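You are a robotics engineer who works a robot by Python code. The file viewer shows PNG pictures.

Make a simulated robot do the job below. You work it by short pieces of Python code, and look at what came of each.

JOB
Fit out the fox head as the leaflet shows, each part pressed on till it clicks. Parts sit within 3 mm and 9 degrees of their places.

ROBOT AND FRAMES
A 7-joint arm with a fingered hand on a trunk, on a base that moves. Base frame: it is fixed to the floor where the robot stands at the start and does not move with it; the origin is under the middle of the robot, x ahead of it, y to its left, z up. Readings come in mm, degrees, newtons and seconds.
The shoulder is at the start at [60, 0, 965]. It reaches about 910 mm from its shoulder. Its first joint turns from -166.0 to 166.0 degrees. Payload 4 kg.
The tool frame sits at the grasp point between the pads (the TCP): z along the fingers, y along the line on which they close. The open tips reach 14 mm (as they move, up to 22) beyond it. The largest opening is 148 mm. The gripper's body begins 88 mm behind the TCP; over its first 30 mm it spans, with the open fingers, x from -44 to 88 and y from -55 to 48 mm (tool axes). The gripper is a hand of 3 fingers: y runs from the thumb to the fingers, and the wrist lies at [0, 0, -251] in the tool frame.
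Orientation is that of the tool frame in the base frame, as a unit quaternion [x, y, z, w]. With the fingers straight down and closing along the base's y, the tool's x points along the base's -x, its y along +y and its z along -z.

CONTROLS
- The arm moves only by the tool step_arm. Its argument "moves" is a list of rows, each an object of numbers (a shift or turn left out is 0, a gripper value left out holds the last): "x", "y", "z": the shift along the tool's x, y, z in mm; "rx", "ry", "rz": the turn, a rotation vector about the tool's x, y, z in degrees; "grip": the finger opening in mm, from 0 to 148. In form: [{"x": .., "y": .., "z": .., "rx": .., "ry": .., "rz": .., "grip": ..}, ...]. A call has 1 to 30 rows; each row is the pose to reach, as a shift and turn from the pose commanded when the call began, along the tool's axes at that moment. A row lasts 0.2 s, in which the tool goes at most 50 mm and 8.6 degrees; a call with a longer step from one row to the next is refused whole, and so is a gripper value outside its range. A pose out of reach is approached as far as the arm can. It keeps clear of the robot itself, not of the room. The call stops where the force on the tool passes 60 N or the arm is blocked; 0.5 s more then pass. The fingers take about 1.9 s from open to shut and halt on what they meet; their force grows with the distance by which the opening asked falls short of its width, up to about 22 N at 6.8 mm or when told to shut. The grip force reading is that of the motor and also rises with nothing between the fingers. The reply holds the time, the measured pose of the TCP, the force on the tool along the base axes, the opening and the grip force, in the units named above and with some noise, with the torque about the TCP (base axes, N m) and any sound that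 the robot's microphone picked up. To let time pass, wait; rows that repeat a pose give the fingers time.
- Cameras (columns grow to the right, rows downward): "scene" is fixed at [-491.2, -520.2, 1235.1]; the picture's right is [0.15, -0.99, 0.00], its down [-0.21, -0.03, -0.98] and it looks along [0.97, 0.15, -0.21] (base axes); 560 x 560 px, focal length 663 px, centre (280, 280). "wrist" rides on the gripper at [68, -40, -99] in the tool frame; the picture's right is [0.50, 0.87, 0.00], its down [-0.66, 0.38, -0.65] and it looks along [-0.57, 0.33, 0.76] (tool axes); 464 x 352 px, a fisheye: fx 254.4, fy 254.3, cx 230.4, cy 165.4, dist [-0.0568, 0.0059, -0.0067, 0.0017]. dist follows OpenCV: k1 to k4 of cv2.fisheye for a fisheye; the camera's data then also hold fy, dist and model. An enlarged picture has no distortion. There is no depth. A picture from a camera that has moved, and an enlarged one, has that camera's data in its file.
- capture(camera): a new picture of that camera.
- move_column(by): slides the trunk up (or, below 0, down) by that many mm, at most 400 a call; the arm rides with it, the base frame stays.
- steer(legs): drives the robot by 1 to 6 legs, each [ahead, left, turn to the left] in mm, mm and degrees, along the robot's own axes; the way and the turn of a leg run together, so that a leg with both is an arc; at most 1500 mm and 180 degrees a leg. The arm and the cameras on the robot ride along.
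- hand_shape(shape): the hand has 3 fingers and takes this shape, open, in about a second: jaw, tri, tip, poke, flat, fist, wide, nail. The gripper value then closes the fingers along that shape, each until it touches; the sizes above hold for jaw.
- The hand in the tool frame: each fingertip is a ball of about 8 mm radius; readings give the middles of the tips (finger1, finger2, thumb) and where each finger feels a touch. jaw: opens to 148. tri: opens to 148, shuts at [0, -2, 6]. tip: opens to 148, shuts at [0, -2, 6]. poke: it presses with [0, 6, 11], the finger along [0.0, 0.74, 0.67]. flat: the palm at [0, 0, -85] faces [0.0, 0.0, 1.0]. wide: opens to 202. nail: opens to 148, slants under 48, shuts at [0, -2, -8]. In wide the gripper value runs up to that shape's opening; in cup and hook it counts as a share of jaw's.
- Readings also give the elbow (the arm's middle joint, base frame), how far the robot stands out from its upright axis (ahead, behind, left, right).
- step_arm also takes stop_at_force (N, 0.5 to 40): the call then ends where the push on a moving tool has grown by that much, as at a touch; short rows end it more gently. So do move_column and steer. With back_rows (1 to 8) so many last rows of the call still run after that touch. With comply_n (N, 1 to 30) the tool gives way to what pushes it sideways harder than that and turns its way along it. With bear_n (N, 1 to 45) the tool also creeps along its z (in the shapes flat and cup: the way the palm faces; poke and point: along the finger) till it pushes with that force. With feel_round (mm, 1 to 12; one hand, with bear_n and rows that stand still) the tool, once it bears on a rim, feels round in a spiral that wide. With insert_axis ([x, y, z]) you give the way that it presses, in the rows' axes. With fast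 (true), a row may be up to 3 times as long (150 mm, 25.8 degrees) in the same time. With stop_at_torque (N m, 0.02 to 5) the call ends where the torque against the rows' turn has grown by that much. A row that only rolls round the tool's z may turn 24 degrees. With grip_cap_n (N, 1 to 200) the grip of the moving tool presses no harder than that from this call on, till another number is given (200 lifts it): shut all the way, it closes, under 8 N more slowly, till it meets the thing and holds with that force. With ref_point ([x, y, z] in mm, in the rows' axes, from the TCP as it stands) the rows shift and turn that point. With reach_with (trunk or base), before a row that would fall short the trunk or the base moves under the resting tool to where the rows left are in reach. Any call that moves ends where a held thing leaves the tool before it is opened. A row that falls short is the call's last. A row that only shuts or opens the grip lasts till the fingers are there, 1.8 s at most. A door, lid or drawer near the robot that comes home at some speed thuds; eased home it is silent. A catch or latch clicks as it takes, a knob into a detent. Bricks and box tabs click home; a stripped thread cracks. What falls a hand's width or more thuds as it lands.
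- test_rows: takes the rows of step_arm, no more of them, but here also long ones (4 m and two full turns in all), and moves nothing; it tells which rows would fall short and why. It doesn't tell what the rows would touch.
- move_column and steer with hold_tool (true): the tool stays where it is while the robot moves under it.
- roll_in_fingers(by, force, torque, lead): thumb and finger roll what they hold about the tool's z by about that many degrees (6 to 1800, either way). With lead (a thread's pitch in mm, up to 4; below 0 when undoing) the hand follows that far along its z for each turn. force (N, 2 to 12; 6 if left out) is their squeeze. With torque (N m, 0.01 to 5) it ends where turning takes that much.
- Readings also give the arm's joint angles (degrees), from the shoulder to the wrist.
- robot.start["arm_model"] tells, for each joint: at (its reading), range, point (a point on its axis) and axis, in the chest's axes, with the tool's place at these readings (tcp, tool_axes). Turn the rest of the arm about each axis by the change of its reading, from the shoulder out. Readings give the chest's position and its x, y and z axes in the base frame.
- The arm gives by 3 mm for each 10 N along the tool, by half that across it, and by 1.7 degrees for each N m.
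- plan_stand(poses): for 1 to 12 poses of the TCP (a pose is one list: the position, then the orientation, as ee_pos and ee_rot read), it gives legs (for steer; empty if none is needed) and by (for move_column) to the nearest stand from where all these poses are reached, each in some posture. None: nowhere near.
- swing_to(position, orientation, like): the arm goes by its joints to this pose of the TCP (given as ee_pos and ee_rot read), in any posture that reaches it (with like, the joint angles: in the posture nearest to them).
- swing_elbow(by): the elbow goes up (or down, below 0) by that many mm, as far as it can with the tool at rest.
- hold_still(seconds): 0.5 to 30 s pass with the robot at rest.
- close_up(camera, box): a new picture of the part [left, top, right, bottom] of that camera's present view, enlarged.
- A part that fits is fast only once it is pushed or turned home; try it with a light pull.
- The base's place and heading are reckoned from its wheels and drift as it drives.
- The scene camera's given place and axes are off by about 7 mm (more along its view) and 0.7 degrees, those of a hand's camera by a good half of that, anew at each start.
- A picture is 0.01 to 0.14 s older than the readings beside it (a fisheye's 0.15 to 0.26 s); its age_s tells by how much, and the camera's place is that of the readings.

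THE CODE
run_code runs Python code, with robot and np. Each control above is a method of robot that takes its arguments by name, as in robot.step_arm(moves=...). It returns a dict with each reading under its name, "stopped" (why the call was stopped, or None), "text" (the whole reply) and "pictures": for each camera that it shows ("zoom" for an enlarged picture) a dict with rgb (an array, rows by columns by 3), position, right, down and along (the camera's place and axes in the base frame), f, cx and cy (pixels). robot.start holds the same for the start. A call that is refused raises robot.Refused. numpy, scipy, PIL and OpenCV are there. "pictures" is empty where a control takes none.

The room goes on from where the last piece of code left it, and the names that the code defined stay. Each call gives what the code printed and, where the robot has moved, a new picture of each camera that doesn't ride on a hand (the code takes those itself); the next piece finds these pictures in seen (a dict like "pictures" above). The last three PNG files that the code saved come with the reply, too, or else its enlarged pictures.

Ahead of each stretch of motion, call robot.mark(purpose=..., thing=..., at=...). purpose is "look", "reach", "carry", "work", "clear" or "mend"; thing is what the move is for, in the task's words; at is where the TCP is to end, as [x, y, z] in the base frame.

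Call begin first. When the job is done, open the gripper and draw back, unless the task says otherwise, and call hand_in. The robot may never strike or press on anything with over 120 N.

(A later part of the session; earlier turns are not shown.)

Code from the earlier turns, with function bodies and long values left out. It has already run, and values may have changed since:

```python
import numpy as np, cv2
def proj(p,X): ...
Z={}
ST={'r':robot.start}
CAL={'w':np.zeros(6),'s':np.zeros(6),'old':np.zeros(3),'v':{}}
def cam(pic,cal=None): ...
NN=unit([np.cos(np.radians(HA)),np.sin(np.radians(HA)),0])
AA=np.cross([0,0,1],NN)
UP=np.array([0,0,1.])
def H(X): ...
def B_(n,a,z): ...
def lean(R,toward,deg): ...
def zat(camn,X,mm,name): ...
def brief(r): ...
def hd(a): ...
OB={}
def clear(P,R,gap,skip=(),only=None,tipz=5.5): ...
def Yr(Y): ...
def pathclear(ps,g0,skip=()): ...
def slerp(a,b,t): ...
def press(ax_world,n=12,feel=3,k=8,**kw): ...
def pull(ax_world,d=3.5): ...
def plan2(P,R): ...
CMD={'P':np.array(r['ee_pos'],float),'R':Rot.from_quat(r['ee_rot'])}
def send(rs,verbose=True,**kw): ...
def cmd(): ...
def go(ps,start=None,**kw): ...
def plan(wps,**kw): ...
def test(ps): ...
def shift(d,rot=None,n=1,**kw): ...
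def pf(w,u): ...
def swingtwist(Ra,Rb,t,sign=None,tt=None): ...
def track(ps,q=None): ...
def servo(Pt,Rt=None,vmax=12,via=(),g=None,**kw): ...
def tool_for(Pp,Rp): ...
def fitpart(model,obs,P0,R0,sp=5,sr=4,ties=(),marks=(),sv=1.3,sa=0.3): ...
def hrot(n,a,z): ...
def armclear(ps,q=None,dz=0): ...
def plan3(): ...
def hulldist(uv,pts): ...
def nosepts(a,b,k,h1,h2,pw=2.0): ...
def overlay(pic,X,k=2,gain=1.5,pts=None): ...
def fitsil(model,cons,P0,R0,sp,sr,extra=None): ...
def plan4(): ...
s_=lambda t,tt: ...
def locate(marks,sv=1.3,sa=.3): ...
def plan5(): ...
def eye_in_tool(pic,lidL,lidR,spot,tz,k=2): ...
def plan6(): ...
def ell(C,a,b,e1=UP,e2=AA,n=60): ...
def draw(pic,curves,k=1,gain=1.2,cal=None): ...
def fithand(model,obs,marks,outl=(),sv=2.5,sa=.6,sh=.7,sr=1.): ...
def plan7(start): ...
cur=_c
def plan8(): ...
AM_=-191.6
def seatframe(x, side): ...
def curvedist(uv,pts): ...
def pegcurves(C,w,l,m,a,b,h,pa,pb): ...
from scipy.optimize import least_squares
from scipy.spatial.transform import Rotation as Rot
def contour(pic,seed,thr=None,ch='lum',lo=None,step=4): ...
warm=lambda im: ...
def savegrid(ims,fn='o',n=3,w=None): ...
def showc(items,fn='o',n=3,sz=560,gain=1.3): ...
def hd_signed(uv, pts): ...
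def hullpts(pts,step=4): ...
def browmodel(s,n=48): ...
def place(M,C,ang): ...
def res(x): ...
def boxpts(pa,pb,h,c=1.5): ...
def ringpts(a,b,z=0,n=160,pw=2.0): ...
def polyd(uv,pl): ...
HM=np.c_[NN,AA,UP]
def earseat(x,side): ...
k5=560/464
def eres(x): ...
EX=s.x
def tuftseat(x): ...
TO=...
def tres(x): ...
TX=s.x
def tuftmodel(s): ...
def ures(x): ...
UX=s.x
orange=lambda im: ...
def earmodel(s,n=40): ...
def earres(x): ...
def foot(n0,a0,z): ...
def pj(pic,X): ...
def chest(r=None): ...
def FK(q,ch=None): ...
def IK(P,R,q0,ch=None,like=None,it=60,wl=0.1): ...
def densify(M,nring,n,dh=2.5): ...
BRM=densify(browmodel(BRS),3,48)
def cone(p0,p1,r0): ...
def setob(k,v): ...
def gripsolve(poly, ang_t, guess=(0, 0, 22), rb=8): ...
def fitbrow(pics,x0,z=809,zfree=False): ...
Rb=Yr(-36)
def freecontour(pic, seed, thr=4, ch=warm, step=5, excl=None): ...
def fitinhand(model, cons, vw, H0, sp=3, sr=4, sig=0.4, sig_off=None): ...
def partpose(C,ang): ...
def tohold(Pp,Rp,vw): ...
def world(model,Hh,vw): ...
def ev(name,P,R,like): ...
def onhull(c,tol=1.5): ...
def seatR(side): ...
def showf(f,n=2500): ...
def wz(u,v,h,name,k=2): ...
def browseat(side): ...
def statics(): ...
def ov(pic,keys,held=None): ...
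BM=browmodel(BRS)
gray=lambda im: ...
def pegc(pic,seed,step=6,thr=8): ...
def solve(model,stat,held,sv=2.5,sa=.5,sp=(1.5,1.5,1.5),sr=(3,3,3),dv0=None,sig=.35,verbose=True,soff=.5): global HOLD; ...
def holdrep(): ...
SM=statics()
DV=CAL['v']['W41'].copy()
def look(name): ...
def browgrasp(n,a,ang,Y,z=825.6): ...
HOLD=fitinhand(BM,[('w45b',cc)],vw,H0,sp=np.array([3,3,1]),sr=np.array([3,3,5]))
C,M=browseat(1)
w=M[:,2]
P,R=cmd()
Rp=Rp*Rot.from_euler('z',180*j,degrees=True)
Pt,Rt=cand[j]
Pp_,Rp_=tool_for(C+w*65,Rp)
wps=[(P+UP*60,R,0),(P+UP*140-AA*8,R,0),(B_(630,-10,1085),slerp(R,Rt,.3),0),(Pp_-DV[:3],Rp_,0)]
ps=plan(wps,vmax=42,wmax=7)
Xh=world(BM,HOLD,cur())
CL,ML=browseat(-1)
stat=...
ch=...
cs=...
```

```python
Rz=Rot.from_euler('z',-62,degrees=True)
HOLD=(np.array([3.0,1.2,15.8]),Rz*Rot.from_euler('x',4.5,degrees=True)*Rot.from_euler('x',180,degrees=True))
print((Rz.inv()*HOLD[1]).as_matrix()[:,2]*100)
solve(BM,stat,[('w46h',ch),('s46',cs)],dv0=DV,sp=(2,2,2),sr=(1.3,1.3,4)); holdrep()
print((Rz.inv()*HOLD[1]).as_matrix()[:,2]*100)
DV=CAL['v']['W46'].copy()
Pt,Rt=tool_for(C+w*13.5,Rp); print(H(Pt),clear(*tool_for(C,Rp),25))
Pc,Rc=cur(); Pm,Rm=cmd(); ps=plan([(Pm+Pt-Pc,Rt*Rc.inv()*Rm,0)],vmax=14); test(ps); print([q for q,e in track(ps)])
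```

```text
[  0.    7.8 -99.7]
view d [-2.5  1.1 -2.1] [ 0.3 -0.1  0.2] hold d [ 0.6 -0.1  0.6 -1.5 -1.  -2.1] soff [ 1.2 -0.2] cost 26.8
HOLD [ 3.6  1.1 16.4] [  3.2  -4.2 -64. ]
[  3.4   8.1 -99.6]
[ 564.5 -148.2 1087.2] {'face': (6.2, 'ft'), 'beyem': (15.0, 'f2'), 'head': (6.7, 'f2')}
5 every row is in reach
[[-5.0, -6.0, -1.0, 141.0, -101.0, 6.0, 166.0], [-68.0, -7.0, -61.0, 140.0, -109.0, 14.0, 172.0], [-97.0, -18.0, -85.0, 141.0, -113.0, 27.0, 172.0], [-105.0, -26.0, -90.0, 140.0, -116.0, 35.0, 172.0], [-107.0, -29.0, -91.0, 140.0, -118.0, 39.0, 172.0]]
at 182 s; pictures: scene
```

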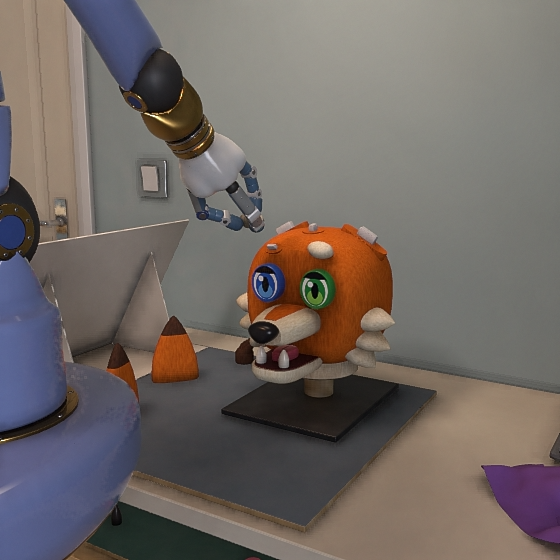

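```python
Pa,Ra=tool_for(C+w*38,Rp); Pa=Pm+Pa-Pc; Ra=Ra*Rc.inv()*Rm
Pf,Rf=tool_for(C-w*2,Rp)
qn=np.array(ST['r']['joint angles'])
for like in ([-10,-3,-8,140,30,-12,30],[0,-3,0,140,50,-12,10],[-20,-3,-18,140,10,-12,50]):
    qh,e=IK(Pa,Ra,like,like=like); qf,e2=IK(Pf,Rf,qh); print(qh.round(),round(e,1),qf.round())
    for t in np.linspace(0,1,6):
        q=qn+(qh-qn)*t; p,r,pts,_=FK(q)
        print('   ',H(p).round(),(M.T@(p-C)).round(), clear(p,r,25))
```

```text
[-11.  -2.  -5. 142.  43. -14.  25.] 0.0 [-10.   7.  -6. 139.  24. -17.  44.]
    [ 533. -146. 1123.] [-5.  2. 77.] {}
    [ 530. -126. 1112.] [16. 12. 74.] {}
    [ 534. -111. 1111.] [31. 10. 71.] {}
    [ 543. -110. 1113.] [33.  2. 67.] {}
    [ 550. -123. 1114.] [21. -4. 61.] {}
    [ 549. -147. 1107.] [-2.  2. 55.] {}
[ -4.  -2.   2. 142.  43. -14.  26.] 0.0 [ -4.   7.   1. 139.  26. -18.  42.]
    [ 533. -146. 1123.] [-5.  2. 77.] {}
    [ 530. -126. 1112.] [16. 12. 74.] {}
    [ 534. -112. 1110.] [31. 10. 71.] {}
    [ 543. -110. 1113.] [33.  2. 67.] {}
    [ 550. -123. 1114.] [21. -3. 61.] {}
    [ 549. -147. 1107.] [-2.  2. 55.] {}
[-19.  -2. -13. 142.  44. -14.  24.] 0.0 [-17.   7. -13. 139.  22. -17.  47.]
    [ 533. -146. 1123.] [-5.  2. 77.] {}
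    [ 530. -125. 1112.] [17. 12. 74.] {}
    [ 535. -111. 1111.] [32. 10. 72.] {}
    [ 544. -109. 1114.] [34.  1. 67.] {}
    [ 551. -122. 1114.] [22. -4. 61.] {}
    [ 549. -147. 1107.] [-2.  2. 55.] {}
at 182 s; pictures: none, as the robot has not moved
```

```python
like=[-11,-2,-5,142,43,-14,25]
r=robot.swing_to(position=list(map(float,Pa)),orientation=list(map(float,Ra.as_quat())),like=like); ST['r']=r; brief(r); print(r['joint angles'])
CMD['P']=Pa.copy(); CMD['R']=Ra
Pb=Pm+Pt-Pc; Rb=Rt*Rc.inv()*Rm
go(plan([(Pb+w*2,Rb,0)],vmax=12),stop_at_force=5)
look('W47')
Xh=world(BM,HOLD,cur()); zat('wrist',C+w*14,44,'w47'); zat('scene',C+w*12,38,'s47'); zat('wrist',tuftseat(TX)[0]+UP*5,25,'w47T'); zat('wrist',earseat(EX,1)[0]+UP*8,30,'w47E')
showc([ov('w47',['bpR','bsR'],BM),ov('s47',['bpR','bsR'],BM),ov('w47T',['tp','ts']),ov('w47E',['epR','esR'])],sz=696,gain=1.2,n=2)
```

```text
Traceback (most recent call last):
  File "code155", line 3, in <module>
    r=robot.swing_to(position=list(map(float,Pa)),orientation=list(map(float,Ra.as_quat())),like=like); ST['r']=r; brief(r); print(r['joint angles'])
Refused: it found no way there; nothing moved
at 182 s; pictures: scene
```

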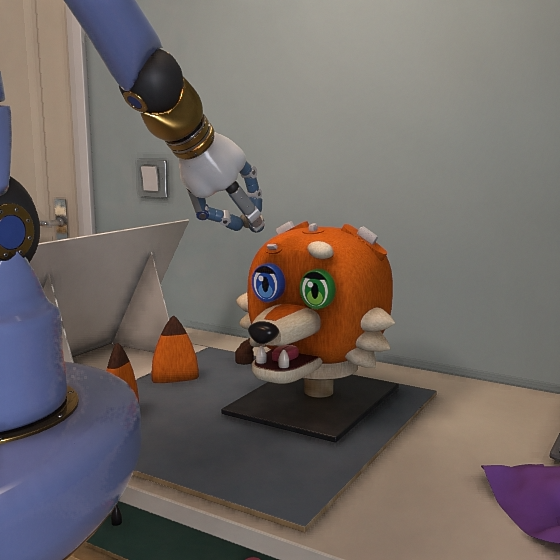

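```python
Pb=Pm+Pt-Pc; Rb=Rt*Rc.inv()*Rm
go(plan([(Pb+w*3,Rb,0)],vmax=10),stop_at_force=5)
print(ST['r']['stopped'])
look('W47')
Xh=world(BM,HOLD,cur()); zat('wrist',C+w*14,44,'w47'); zat('scene',C+w*12,38,'s47'); zat('wrist',tuftseat(TX)[0]+UP*5,25,'w47T')
showc([ov('w47',['bpR','bsR'],BM),ov('s47',['bpR','bsR'],BM),ov('w47T',['tp','ts']),('W47',[])],sz=696,gain=1.2,n=2)
```

```text
time_s: 184.9 | ee_pos: [467.8, -353.6, 1091.0] | ee_rot: [0.906, 0.009, 0.366, 0.214] | ft_force: [0.0, -0.1, -0.1] | ft_torque: [-0.04, -0.01, -0.01] | finger_gap: 24.4 | gripper_force: 10.9 | fingertips: [[15.5, 9.0, 4.7], [-15.4, 8.1, 5.7], [-0.3, -17.4, 3.1]] | touch: [[12.7, 7.4, 6.7], [-9.2, 8.6, 5.9], [3.0, -11.9, 5.5]]
   reading-cmd [ 1.6 -0.3 -1.3] [-0.2  0.5 -0.2] q [96.7, -24.6, 92.7, 139.8, -46.6, -18.9, 124.9]
None
at 185 s; pictures: scene, o.png
```

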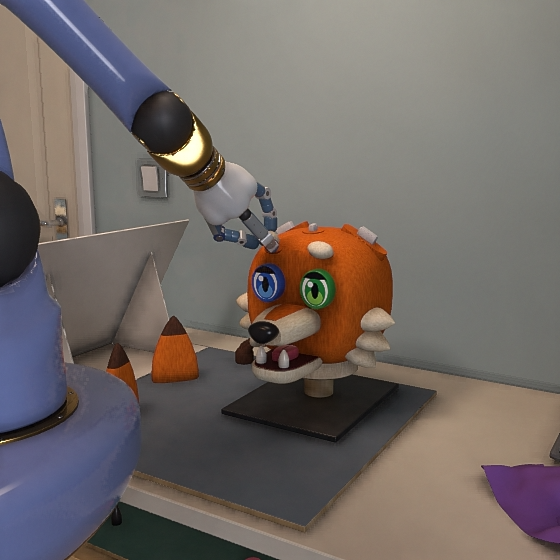

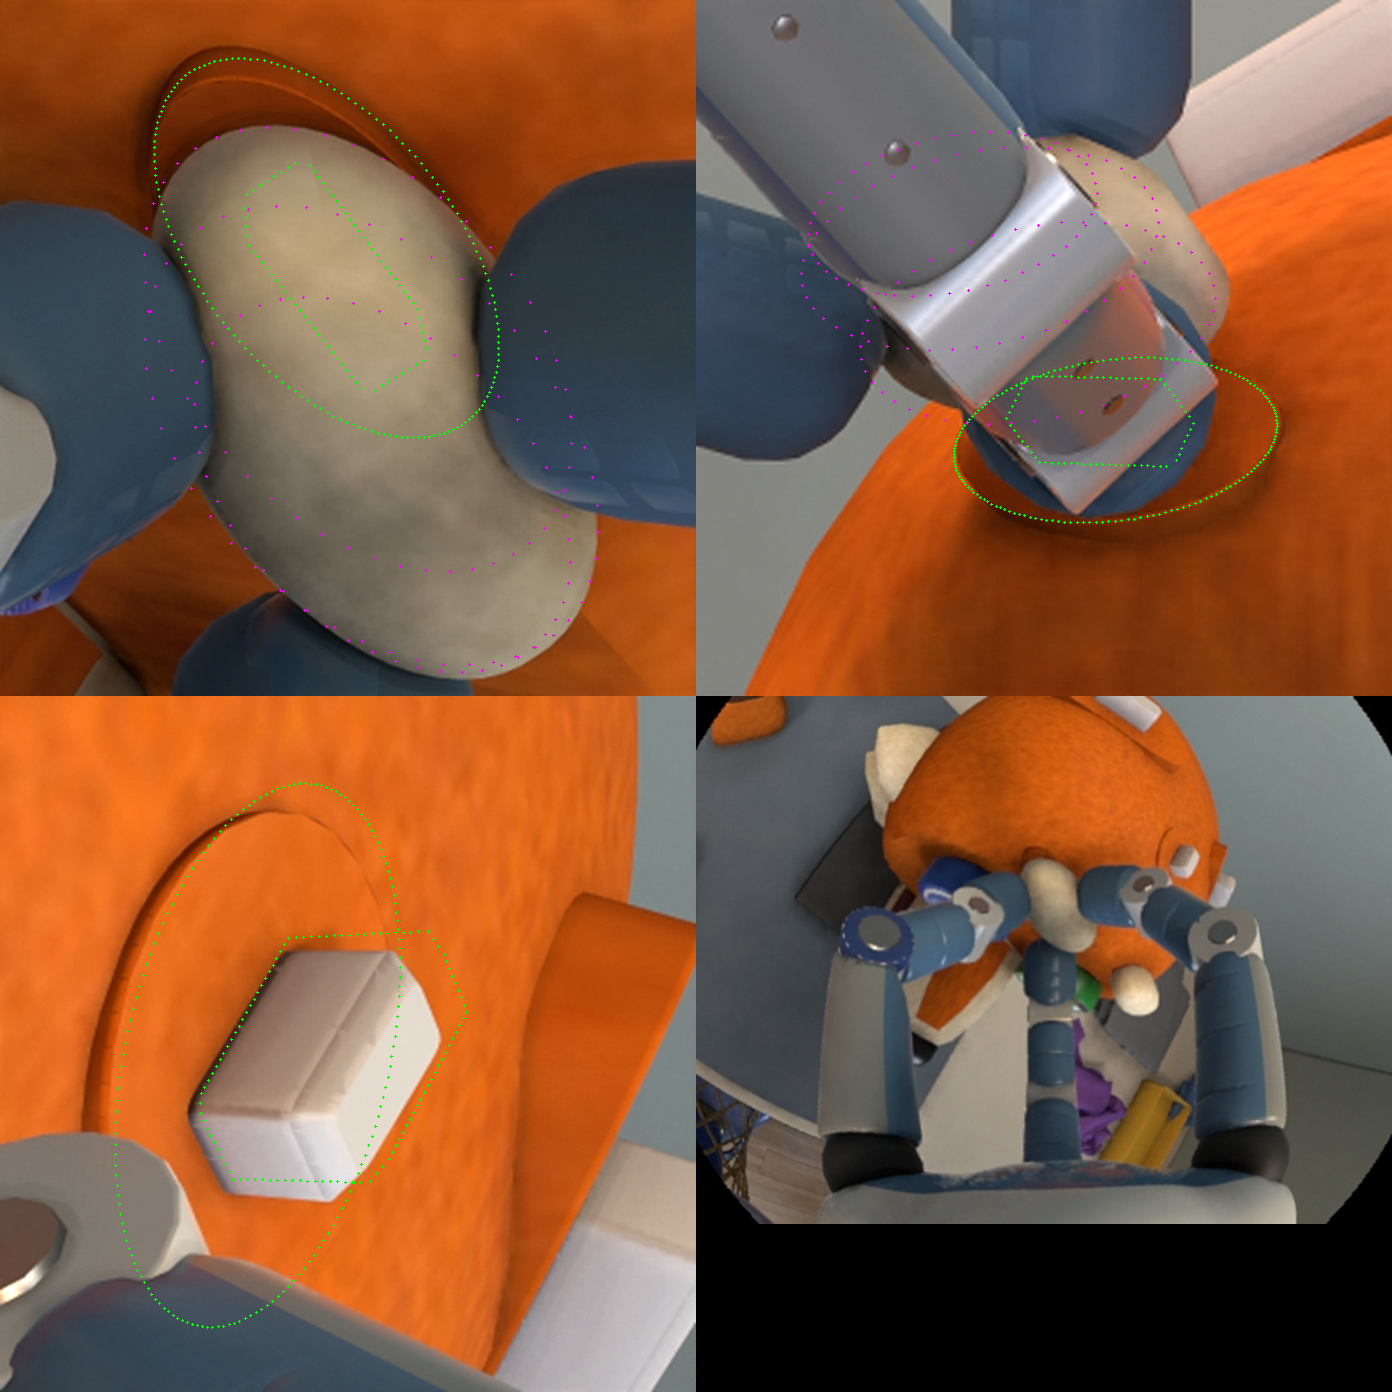

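```python
s6=464/696
TO={'sTopL':(k5,TO['sTopL'][1],TO['sTopL'][2],1.0),
'w41T':(1,pegc('w41T',(225,245)),[(265,110),(292,118),(302,150),(298,190),(135,350),(115,340),(112,300),(130,245),(170,180),(220,130)],1.0),
'w46T':(1,pegc('w46T',(230,250)),[(205,100),(240,108),(262,140),(160,118),(125,170),(106,240),(108,320),(135,375),(170,392),(205,380),(235,345)],1.0),
'w47T':(1,pegc('w47T',(200,250)),np.array([(270,116),(310,122),(350,160),(378,215),(220,135),(160,205),(122,300),(107,400)])*s6,2.0),
'w42T':(1,pegc('w42T',(230,240)),np.array([(375,62),(400,78),(405,115),(385,180),(330,78),(260,130),(170,215),(100,300)])*464/560,1.5),
'w37t':(1,[(218,182),(265,183),(278,190),(281,235),(277,273),(265,283),(212,282)],[(217,111),(215,180),(210,345)],2.0)}
def tres(x):
    r=[]
    for j,(pic,(k,pg,rim,so)) in enumerate(TO.items()):
        C_,M_=tuftseat(x); c=cam(pic); sc=Z[pic]['f']/np.linalg.norm(C_-Z[pic]['position']); off=x[8+2*j:10+2*j]
        uv=proj(c,C_+boxpts(*x[3:6])@M_.T).T+off*sc
        r+=list(hd_signed(np.array(pg)*k,uv)/sc/0.3/np.sqrt(max(1,len(pg)/12)))
        uv=proj(c,C_+ringpts(x[6],x[7])@M_.T).T+off*sc
        r+=list(polyd(np.array(rim)*k,uv)/sc/0.4)
        r+=list(off/so)
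    return np.array(r)
s=least_squares(tres,np.r_[TX[:8],np.zeros(12)],loss='soft_l1'); TX=s.x; print(s.cost,TX.round(1)); SM=statics(); SM['bpM']=CL+BM@ML.T
stat=[('w47T','tp',pegc('w47T',(200,250))),('w47T','ts',TO['w47T'][2]),
 ('w47','bsR',np.array([(155,150),(163,110),(190,85),(235,76),(285,85),(340,112),(400,158)])*s6),
 ('s47','bsR',(np.array([(1284,430),(1270,470),(1225,502),(1150,524),(1080,529)])-[696,0])*560/696)]
ch=np.array([(155,215),(165,180),(195,145),(240,128),(290,126),(345,137),(400,165),(450,205),(492,255),(597,530),(594,575),(575,620),(535,660),(480,678),(420,672),(350,645),(290,600),(240,545),(203,485)])*s6
cs=(np.array([(1045,135),(1085,138),(1130,155),(1170,190),(1210,240),(1228,285),(1225,320),(1212,340),(885,355),(910,380),(945,402)])-[696,0])*560/696
solve(BM,stat,[('w47',ch),('s47',cs)],dv0=DV,sv=2,sa=.4,sp=(.7,.7,.7),sr=(1.3,1.3,1.5),soff=1.0); holdrep()
Pc,Rc=cur(); Pp=Pc+Rc.apply(HOLD[0]); print('part in seat frame',(M.T@(Pp-C)).round(1), np.degrees((Rp.inv()*Rc*HOLD[1]).as_rotvec()).round(1))
showc([ov('w47',['bpR','bsR'],BM),ov('s47',['bpR','bsR'],BM),ov('w47T',['tp','ts']),ov('w41T',['tp','ts']),ov('w46T',['tp','ts']),ov('sTopL',['tp','ts'])],sz=464,gain=1.2)
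```

```text
336.1057383792086 [ 634.9 1095.7   -5.5    7.4    4.3    9.5   16.9   16.6    2.8    1.
    0.6    0.9    1.6   -4.5   -0.1   -3.5   -0.1   -0.1   -0.8   -3.6]
view d [-1.7  2.5 -2. ] [ 0.6 -0.1 -3. ] hold d [ 0.2  0.3 -0.2 -0.6  0.   0.6] soff [ 2.1 -0. ] cost 23.2
HOLD [ 3.8  1.4 16.1] [  2.7  -4.6 -63.4]
part in seat frame [ 0.4 -1.8 15.3] [-0.   3.1 -3. ]
at 185 s; pictures: o.png
```

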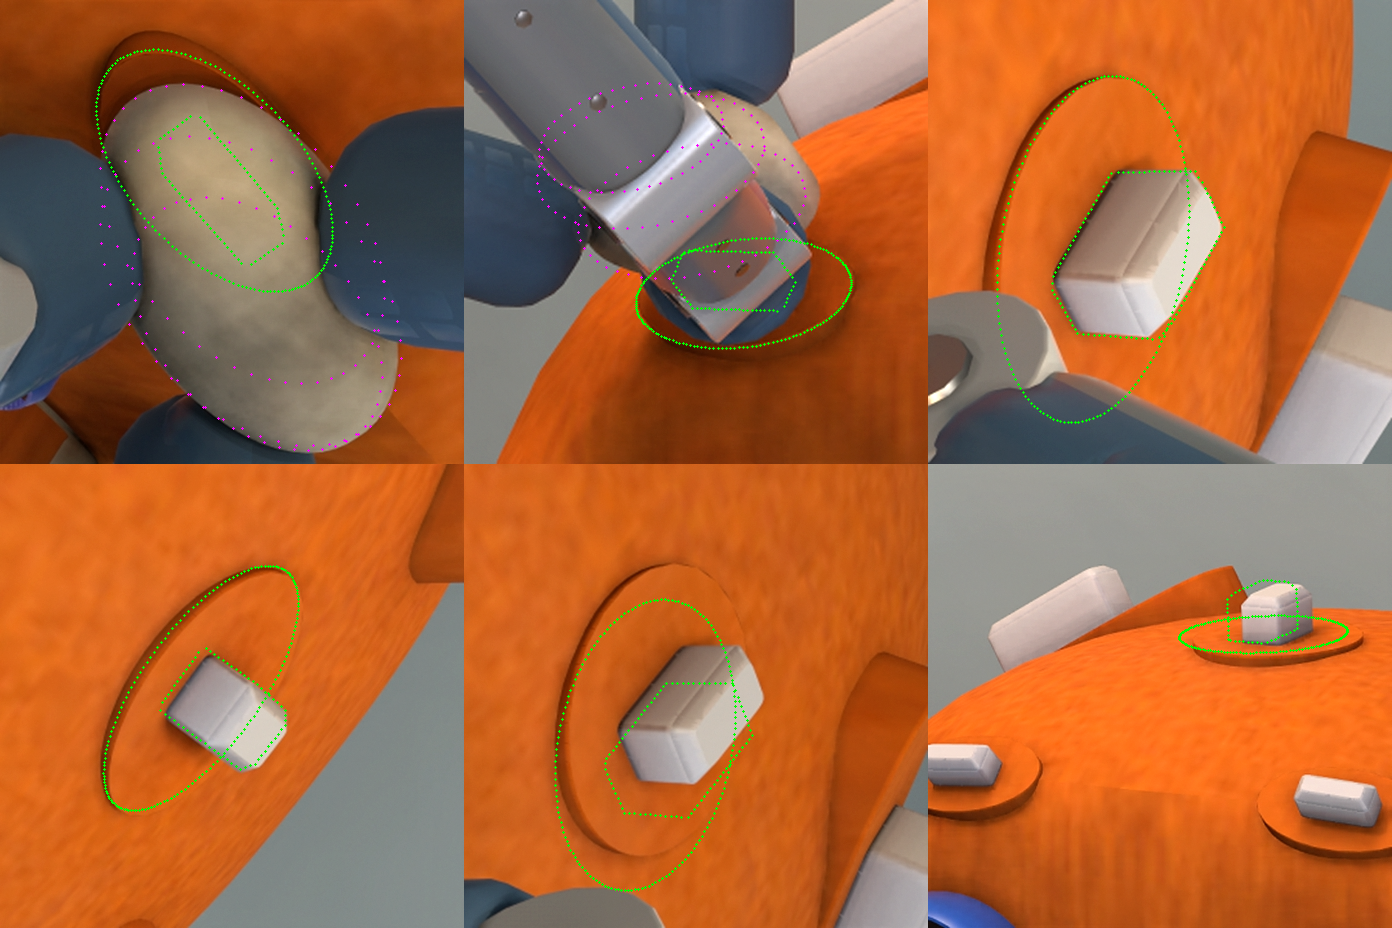

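```python
CAL['v']['W47']=DV.copy()
TO['w42T']=(1,np.array([(250,196),(262,198),(310,232),(355,265),(369,285),(369,312),(345,340),(318,364),(295,366),(245,345),(205,315),(173,289),(210,240)])*464/560,TO['w42T'][2],1.5)
s=least_squares(tres,np.r_[640.8,1094,-2.8,7.9,4.2,10.6,17.5,17.5,np.zeros(12)],loss='soft_l1'); TX=s.x; print(s.cost,TX.round(1)); SM=statics(); SM['bpM']=CL+BM@ML.T
HOLD=(np.array([3.6,1.1,16.4]),Rot.from_rotvec(np.radians([3.2,-4.2,-64]))*Rot.from_euler('x',180,degrees=True))
solve(BM,stat,[('w47',ch),('s47',cs)],dv0=DV,sv=2,sa=.4,sp=(.7,.7,.7),sr=(1.3,1.3,1.5),soff=1.0); holdrep()
Pc,Rc=cur(); Pp=Pc+Rc.apply(HOLD[0]); print('part in seat frame',(M.T@(Pp-C)).round(1), np.degrees((Rp.inv()*Rc*HOLD[1]).as_rotvec()).round(1))
showc([ov('w47',['bpR','bsR'],BM),ov('s47',['bpR','bsR'],BM),ov('w47T',['tp','ts']),ov('w41T',['tp','ts']),ov('w46T',['tp','ts']),ov('sTopL',['tp','ts'])],sz=464,gain=1.2)
```

```text
34.318927727717025 [ 640.8 1094.1   -5.2    7.5    4.4    9.5   17.3   16.8    0.1    0.
    0.2    0.4    0.2   -0.2   -0.7    1.2    0.1   -0.5    1.4   -0.6]
view d [-1.6  1.6 -1.6] [ 0.4 -0.1  0.3] hold d [ 0.2  0.3 -0.3 -0.8 -0.   1.5] soff [1.5 0.3] cost 11.8
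HOLD [ 3.8  1.4 16.1] [  2.6  -4.6 -62.5]
part in seat frame [ 0.3 -2.3 15.4] [-0.3  0.9 -1.4]
at 185 s; pictures: o.png
```

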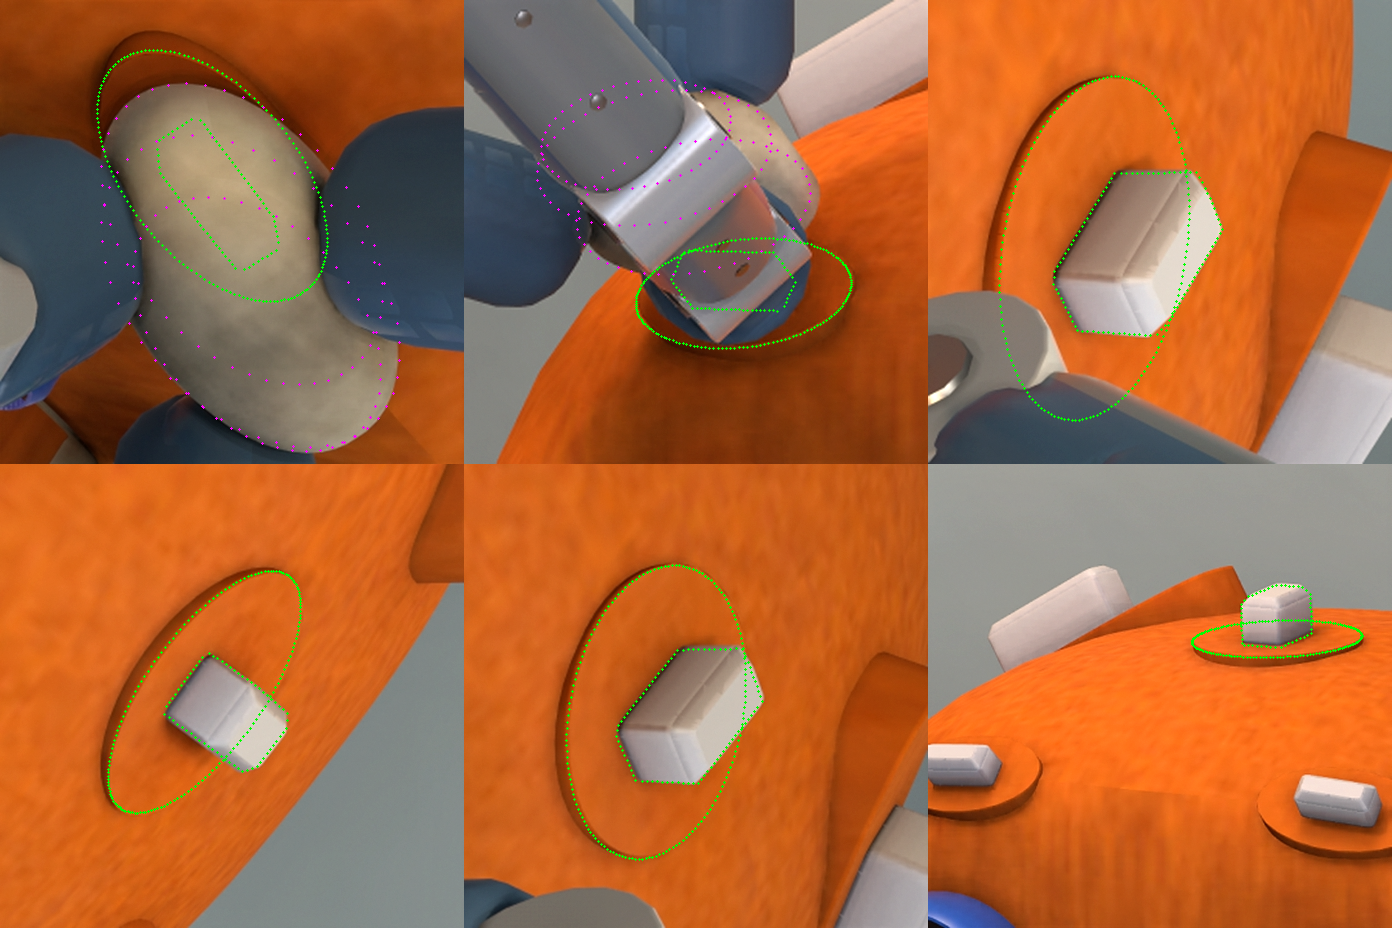

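```python
DV=CAL['v']['W47'].copy()
robot.mark(purpose='work',thing='second brow',at=list(map(float,tool_for(C,Rp)[0])))
Pt,Rt=tool_for(C+w*7.5-M[:,1]*0.2,Rp)
servo(Pt,Rt,vmax=6,stop_at_force=4)
P0_=np.array(ST['r']['ee_pos'])
r=press(-w,12,3)
print('moved',(M.T@(np.array(r['ee_pos'])-P0_)).round(1))
```

```text
time_s: 185.8 | ee_pos: [471.5, -356.8, 1084.3] | ee_rot: [0.906, 0.025, 0.367, 0.208] | ft_force: [-0.6, 0.8, 2.4] | ft_torque: [-0.02, 0.0, 0.02] | finger_gap: 24.4 | gripper_force: 11.0 | fingertips: [[15.5, 9.0, 4.7], [-15.4, 8.1, 5.7], [-0.3, -17.4, 3.1]] | touch: [[13.0, 6.9, 7.1], [-8.9, 8.3, 6.3], [3.3, -12.1, 6.1]]
   reading-cmd [ 2.  -0.5 -1.1] [-0.1  0.3  0.1] q [101.1, -24.8, 95.9, 139.3, -47.8, -21.3, 123.9]
time_s: 188.8 | ee_pos: [474.7, -357.6, 1078.5] | ee_rot: [0.898, 0.024, 0.384, 0.214] | ft_force: [-5.1, 3.9, 4.2] | mean force: [-2.5, 2.55, 2.45] | ft_torque: [0.01, -0.08, 0.02] | finger_gap: 25.6 | gripper_force: 11.2 | fingertips: [[16.8, 8.7, 5.5], [-13.2, 8.2, 4.5], [-0.3, -17.4, 3.1]] | touch: [[14.6, 6.7, 5.4], [-9.6, 8.9, 4.8], [3.3, -13.7, 6.1]] | the tool went since the first touch: [0.2, -0.4, -1.8] | heard: snap | stopped in row 8: it sank and bears again, or is held from two sides; the commanded pose is now the measured one
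   reading-cmd [0. 0. 0.] [0. 0. 0.] q [104.2, -29.4, 97.7, 140.3, -43.2, -27.5, 122.2]
moved [ 1.2  1.8 -6.3]
at 189 s; pictures: scene
```

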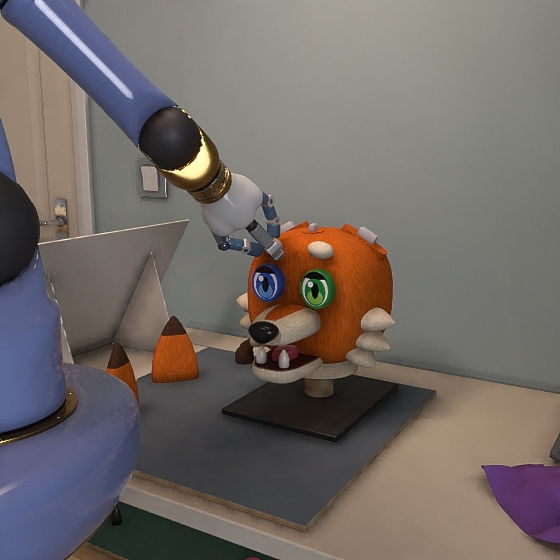

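```python
r=pull(w,4.5)
print('force along w',np.dot(r['mean force'],w).round(1), r['finger_gap'])
setob('browRm',C+BRM@M.T)
Ct=B_(763.3,19.5,809)
def tuftgrasp(Ct,Y=74,ln=12,hc=14):
    Rg=lean(Yr(Y),hd(194),ln); return Ct+UP*hc-Rg.apply([0,0,5.7]),Rg
Pg,Rg=tuftgrasp(Ct); print(H(Pg),clear(Pg,Rg,52),clear(Pg,Rg,36,only=None))
ch2=chest(); S2=ch2[0]+ch2[1][:,0]*60
qg=ev('tuft',Pg,Rg,[-15,70,0,40,0,55,-60])
P,R=cmd(); Pr=P+w*50
qr=np.array(track(plan([(Pr,R,40)],vmax=20))[-1][0]); print(qr)
Ph=B_(735,10,1040); like=[-15,45,0,45,0,75,-60]; qh=ev('hover',Ph,Rg,like)
for t in np.linspace(0,1,9):
    q=qr+(qh-qr)*t; p,r_,pts,_=FK(q)
    print('   ',H(p).round(),'z',(HM.T@r_.as_matrix()[:,2]).round(2),'elbow',H(pts[3]).round(), clear(p,r_,40))
```

```text
time_s: 189.7 | ee_pos: [473.8, -358.0, 1078.3] | ee_rot: [0.899, 0.025, 0.383, 0.212] | ft_force: [-0.7, 3.4, -3.1] | mean force: [-0.16, 2.23, -3.98] | ft_torque: [0.02, 0.0, 0.07] | finger_gap: 23.5 | gripper_force: 11.2 | fingertips: [[16.0, 8.1, 4.9], [-14.9, 8.0, 4.7], [0.0, -17.2, 5.1]] | touch: [[11.4, 6.5, 7.6], [-9.3, 8.7, 7.0], [3.0, -13.1, 7.1]]
   reading-cmd [ 1.9 -2.1 -3.3] [0.2 0.2 0.2] q [103.4, -28.4, 97.0, 140.4, -43.8, -26.6, 122.1]
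force along w -1.9 23.5
[762.2  19.2 828.6] {'table': (2.4, 'f1'), 'tuft': (6.6, 'f2'), 'cheek': (29.4, 'cam')} {'table': (3.0, 'ft'), 'tuft': (-1.2, 'f2'), 'cheek': (29.4, 'cam')}
tuft [-15.  75.   0.  45.  -0.  48. -60.] 0.0 dist 638 elbow [ 423.  -65. 1205.]
[ 76. -24.  72. 145. -51. -19. 126.]
hover [-15.  51.   0.  56.   0.  62. -60.] 0.0 dist 618 elbow [ 373.  -79. 1340.]
    [ 537. -144. 1118.] z [ 0.8 -0.1 -0.6] elbow [ 104.  -14. 1466.] {}
    [ 590. -140. 1192.] z [ 0.8 -0.1 -0.5] elbow [  99.  -69. 1484.] {}
    [ 631. -148. 1238.] z [ 0.9 -0.1 -0.5] elbow [ 116. -120. 1491.] {}
    [ 668. -158. 1248.] z [ 0.8 -0.1 -0.6] elbow [ 151. -160. 1488.] {}
    [ 701. -158. 1228.] z [ 0.8 -0.  -0.7] elbow [ 199. -183. 1475.] {}
    [ 728. -142. 1188.] z [ 0.6  0.  -0.8] elbow [ 253. -186. 1453.] {}
    [ 744. -108. 1137.] z [ 0.5  0.1 -0.9] elbow [ 304. -167. 1422.] {'earseat1': (23.6, 'ft')}
    [ 747.  -56. 1086.] z [ 0.3  0.1 -0.9] elbow [ 346. -130. 1384.] {'head': (15.9, 'ft'), 'earseat1': (13.4, 'ft')}
    [ 735.   10. 1040.] z [ 0.2  0.1 -1. ] elbow [ 373.  -79. 1340.] {}
at 190 s; pictures: scene
```

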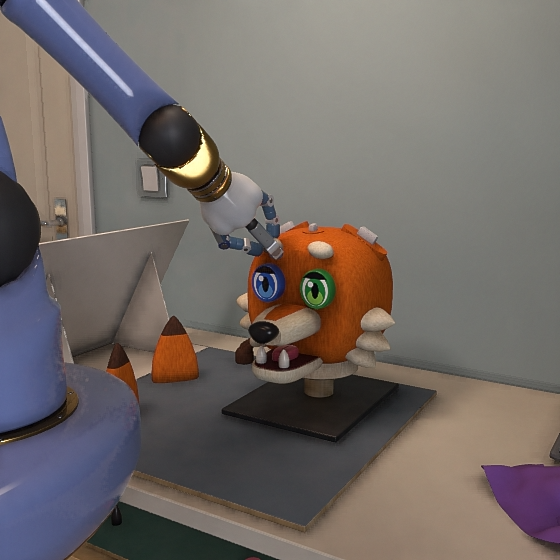

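```python
Pr=P+w*45
for Ph in (B_(670,15,1120),B_(690,10,1140),B_(620,10,1100)):
  like=[-15,35,0,60,0,75,-60]; qh=ev('hover',Ph,Rg,like)
  o=[]
  for t in np.linspace(0,1,13):
    q=qr+(qh-qr)*t; p,r_,pts,_=FK(q); o.append((p,r_,40))
    if round(t*12)%2==0: print('   ',H(p).round(),'z',(HM.T@r_.as_matrix()[:,2]).round(2), clear(p,r_,40))
ps=plan([(Pr,R,46),(B_(600,-70,1150),slerp(R,Rg,.3),50),(B_(700,10,1060),slerp(R,Rg,.8),52),(Pg+UP*110,Rg,52),(Pg+UP*45,Rg,52)],vmax=45,wmax=8.3); print(len(ps)); test(ps)
for q,e in track(ps)[::2]: print(q,e)
```

```text
hover [-17.  34.   0.  70.  -0.  63. -58.] 0.0 dist 582 elbow [ 310.  -86. 1412.]
    [ 537. -144. 1118.] z [ 0.8 -0.1 -0.6] {}
    [ 591. -141. 1201.] z [ 0.8 -0.1 -0.5] {}
    [ 628. -145. 1239.] z [ 0.8 -0.1 -0.6] {}
    [ 658. -140. 1233.] z [ 0.7 -0.1 -0.7] {}
    [ 679. -112. 1200.] z [ 0.6 -0.  -0.8] {}
    [ 684.  -59. 1157.] z [ 0.4  0.  -0.9] {}
    [ 670.   15. 1120.] z [ 0.2  0.1 -1. ] {}
hover [-16.  38.   0.  61.  -0.  69. -59.] 0.0 dist 606 elbow [ 325.  -86. 1398.]
    [ 537. -144. 1118.] z [ 0.8 -0.1 -0.6] {}
    [ 597. -144. 1210.] z [ 0.8 -0.1 -0.5] {}
    [ 639. -153. 1254.] z [ 0.8 -0.1 -0.5] {}
    [ 672. -152. 1251.] z [ 0.7 -0.1 -0.7] {}
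    [ 696. -126. 1218.] z [ 0.6 -0.  -0.8] {}
    [ 704.  -71. 1176.] z [ 0.4  0.  -0.9] {}
    [ 690.   10. 1140.] z [ 0.2  0.1 -1. ] {}
hover [-18.  26.   0.  87.  -1.  55. -57.] 0.0 dist 529 elbow [ 272.  -93. 1440.]
    [ 537. -144. 1118.] z [ 0.8 -0.1 -0.6] {}
    [ 578. -138. 1185.] z [ 0.8 -0.1 -0.5] {}
    [ 606. -136. 1214.] z [ 0.8 -0.1 -0.6] {}
    [ 627. -126. 1206.] z [ 0.7 -0.1 -0.7] {}
    [ 638.  -97. 1174.] z [ 0.6 -0.  -0.8] {}
    [ 636.  -51. 1135.] z [ 0.4  0.  -0.9] {}
    [ 620.   10. 1100.] z [ 0.2  0.1 -1. ] {}
21
21 every row is in reach
[91.0, -26.0, 86.0, 143.0, -46.0, -23.0, 123.0] 0.0
[79.0, -18.0, 76.0, 140.0, -62.0, -17.0, 124.0] 0.0
[84.0, -14.0, 83.0, 132.0, -91.0, -16.0, 136.0] 0.1
[99.0, -21.0, 95.0, 123.0, -103.0, -28.0, 138.0] 0.0
[111.0, -27.0, 105.0, 115.0, -106.0, -38.0, 129.0] 0.0
[120.0, -34.0, 112.0, 106.0, -109.0, -45.0, 121.0] 0.0
[127.0, -41.0, 116.0, 95.0, -113.0, -52.0, 115.0] 0.0
[132.0, -49.0, 120.0, 83.0, -118.0, -58.0, 109.0] 0.0
[139.0, -59.0, 124.0, 69.0, -120.0, -62.0, 103.0] 0.0
[146.0, -73.0, 126.0, 49.0, -123.0, -65.0, 99.0] 0.0
[147.0, -79.0, 128.0, 47.0, -121.0, -61.0, 99.0] 0.0
at 190 s; pictures: scene
```

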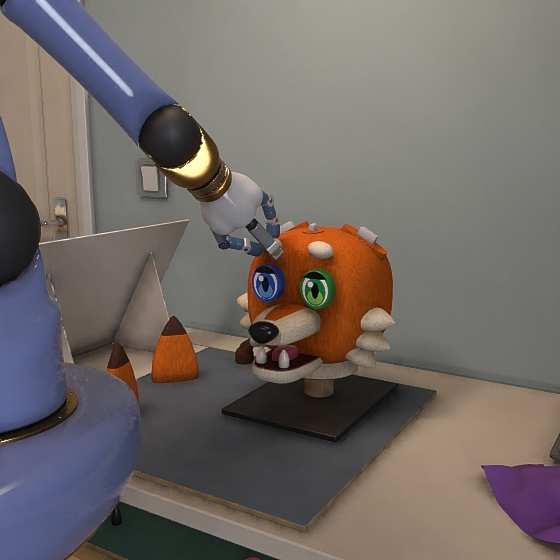

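```python
robot.mark(purpose='clear',thing='second brow',at=list(map(float,Pr)))
send([dict(grip=40)],verbose=False)
go(plan([(P+w*45,R,52)],vmax=25))
qr=np.array(ST['r']['joint angles']); Ph=B_(645,10,1105); like=[-17,30,0,78,0,58,-58]; qh=ev('hover',Ph,Rg,like)
bad=[clear(*FK(qr+(qh-qr)*t)[:2],52) for t in np.linspace(0.08,1,13)]; print(bad)
if all(min([v[0] for v in b.values()]+[99])>22 for b in bad):
    robot.mark(purpose='reach',thing='tuft',at=list(map(float,Pg)))
    r=robot.swing_to(position=list(map(float,Ph)),orientation=list(map(float,Rg.as_quat())),like=list(map(float,qh))); ST['r']=r; brief(r); print(r['joint angles'])
    CMD['P']=Ph.copy(); CMD['R']=Rg
    ps=plan([(Pg+UP*120-DV[:3]-NN*15,Rg,52),(Pg+UP*42-DV[:3]-NN*6,Rg,52)],vmax=42); test(ps); print(pathclear(ps,52),armclear(ps))
    zat('scene',B_(585,AM_,1075),75,'s48')
```

```text
time_s: 192.5 | ee_pos: [446.7, -340.7, 1113.0] | ee_rot: [0.899, 0.025, 0.383, 0.212] | ft_force: [0.1, -0.1, -0.6] | ft_torque: [0.0, 0.02, -0.02] | finger_gap: 49.6 | gripper_force: 0.1 | fingertips: [[29.1, 17.6, 6.6], [-28.6, 16.6, 6.0], [-0.4, -33.3, 6.3]]
   reading-cmd [ 2.2 -1.6 -0.1] [0.2 0.2 0.2] q [78.7, -21.3, 75.1, 144.0, -47.7, -17.7, 121.8]
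hover [-17.  30.  -0.  80.  -0.  58. -58.] 0.0 dist 553 elbow [ 290.  -90. 1427.]
[{}, {}, {}, {}, {}, {}, {}, {}, {}, {}, {}, {}, {}]
time_s: 195.8 | ee_pos: [600.6, -235.8, 1105.1] | ee_rot: [0.326, 0.94, 0.019, 0.102] | ft_force: [-0.1, -0.2, 0.4] | ft_torque: [-0.01, 0.02, 0.03] | finger_gap: 49.7 | gripper_force: 0.1 | fingertips: [[29.1, 17.6, 6.6], [-28.6, 16.6, 6.0], [-0.4, -33.3, 6.3]]
[-16.0, 30.2, 2.0, 79.6, -1.8, 58.2, -56.8]
8 every row is in reach
{'cheek': (18.6, 'ft'), 'tuft': (12.5, 'ft')} ({}, array([-14.,  69.,   2.,  50.,  -2.,  49., -59.]), np.float64(0.0), array([ 415.2,  -69.4, 1240.7]))
at 196 s; pictures: scene, 465_zoom.png
```

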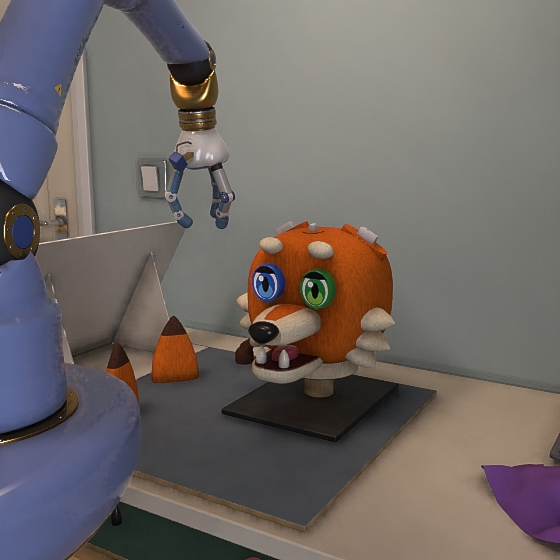

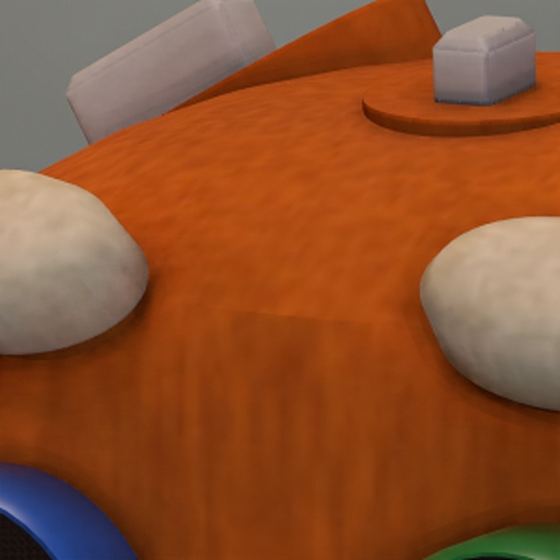

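```python
look('W48')
ck=OB['cheek'][H(OB['cheek'][0])[1]*0+(OB['cheek']@AA)>AM_]
zat('scene',browseat(1)[0]+browseat(1)[1][:,2]*8,38,'s48b'); C,M=browseat(1)
showc([('W48',[pj('W48',ck[::7])]),('W3',[pj('W3',ck[::7])]),('s48b',[proj(cam('s48b'),C+BM@M.T).T])],sz=800,n=2)
```

```text
at 196 s; pictures: o.png
```

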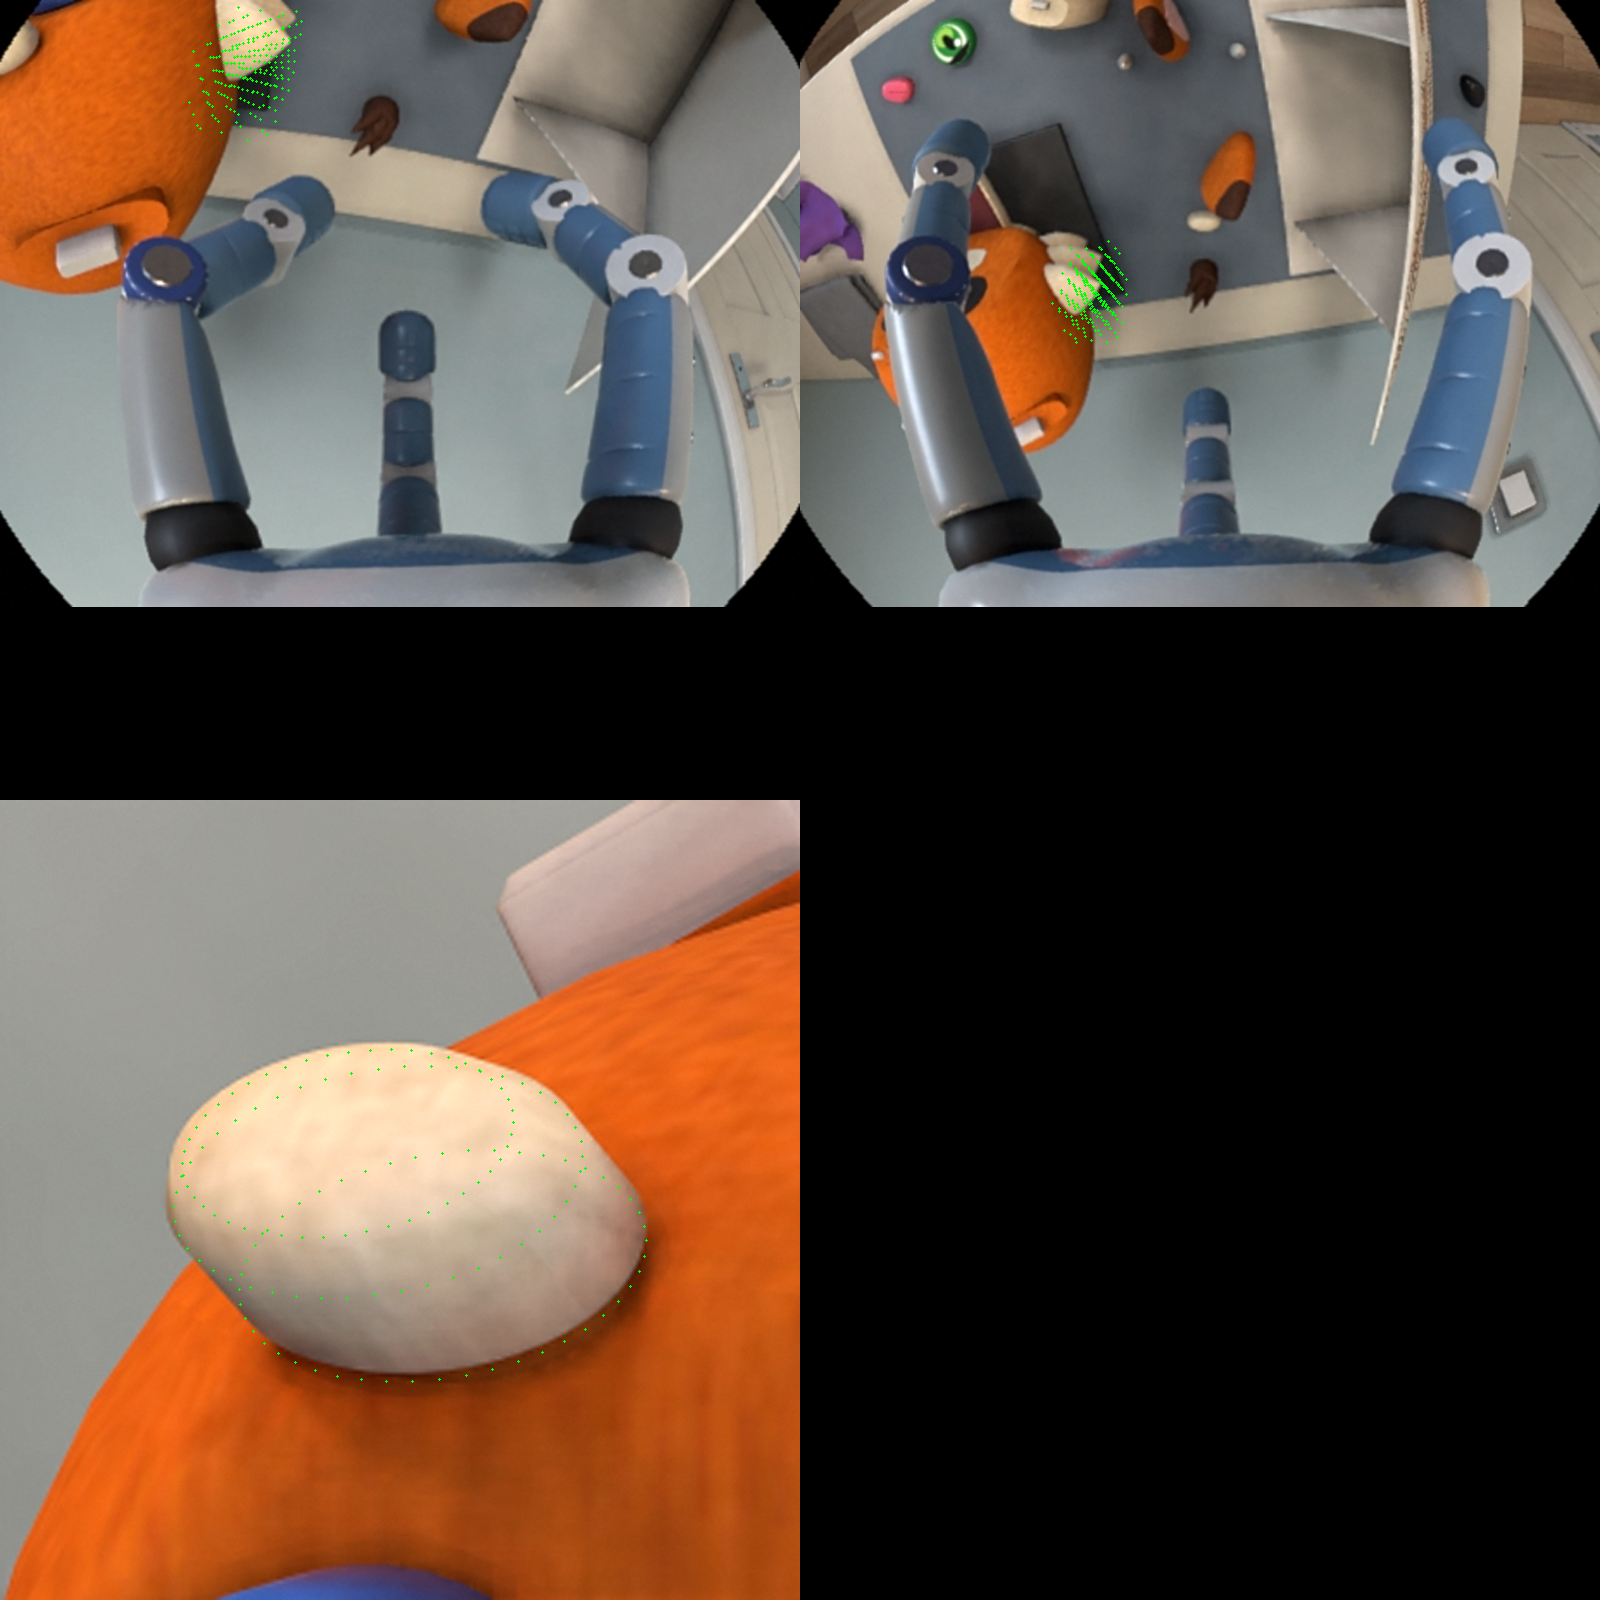

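```python
setob('cheek',np.array([B_(n,AM_+s*a,z) for s in (1,-1) for n in range(615,685,6) for a in range(90,140,6) for z in range(890,985,6)]))
zt=Rg.apply([0,0,1])
print([clear(Pg+UP*h,Rg,58).get('tuft') for h in range(0,50,7)]); print([clear(Pg-zt*h,Rg,58).get('tuft') for h in range(0,50,7)])
ps=plan([(Pg-zt*120-DV[:3],Rg,58),(Pg-zt*34-DV[:3],Rg,58)],vmax=42); print(pathclear(ps,58))
go(ps)
look('W49'); zat('wrist',Ct+UP*26+hd(-46)*6,52,'w49'); zat('scene',Ct+UP*25,60,'s49')
TM,TT=tuftmodel(UX[4:14])
showc([('w49',[proj(cam('w49'),place(np.r_[TM,TT],Ct,-46)).T]),('s49',[proj(cam('s49'),place(np.r_[TM,TT],Ct,-46)).T])],sz=928,n=2,gain=2.0)
print(H(cur()[0]),H(cmd()[0]))
```

```text
[(9.5, 'f2'), (8.4, 'f2'), (7.2, 'f2'), (7.1, 'f2'), (7.6, 'ft'), (7.8, 'ft'), (9.5, 'ft'), (13.3, 'ft')]
[(9.5, 'f2'), (7.1, 'f2'), (4.5, 'f2'), (3.3, 'f2'), (4.3, 'f2'), (7.6, 'f2'), (12.5, 'f2'), (18.4, 'f2')]
{'earseat1': (27.8, 'ft'), 'head': (24.5, 'ft'), 'cheek': (18.3, 'ft'), 'tuft': (7.3, 'f2')}
time_s: 198.0 | ee_pos: [708.2, -274.4, 863.0] | ee_rot: [0.326, 0.939, 0.02, 0.103] | ft_force: [0.1, -0.1, -0.7] | ft_torque: [0.03, 0.02, -0.03] | finger_gap: 56.1 | gripper_force: 0.1 | fingertips: [[31.8, 19.0, 6.2], [-31.8, 18.9, 6.1], [0.2, -37.2, 6.3]]
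   reading-cmd [ 1.  -1.  -0.4] [ 0.  -0.1 -0.1] q [-13.7, 69.9, 2.6, 49.5, -3.0, 48.7, -59.0]
[756.1  16.6 862.2] [756.9  15.9 863.4]
at 198 s; pictures: scene, o.png
```

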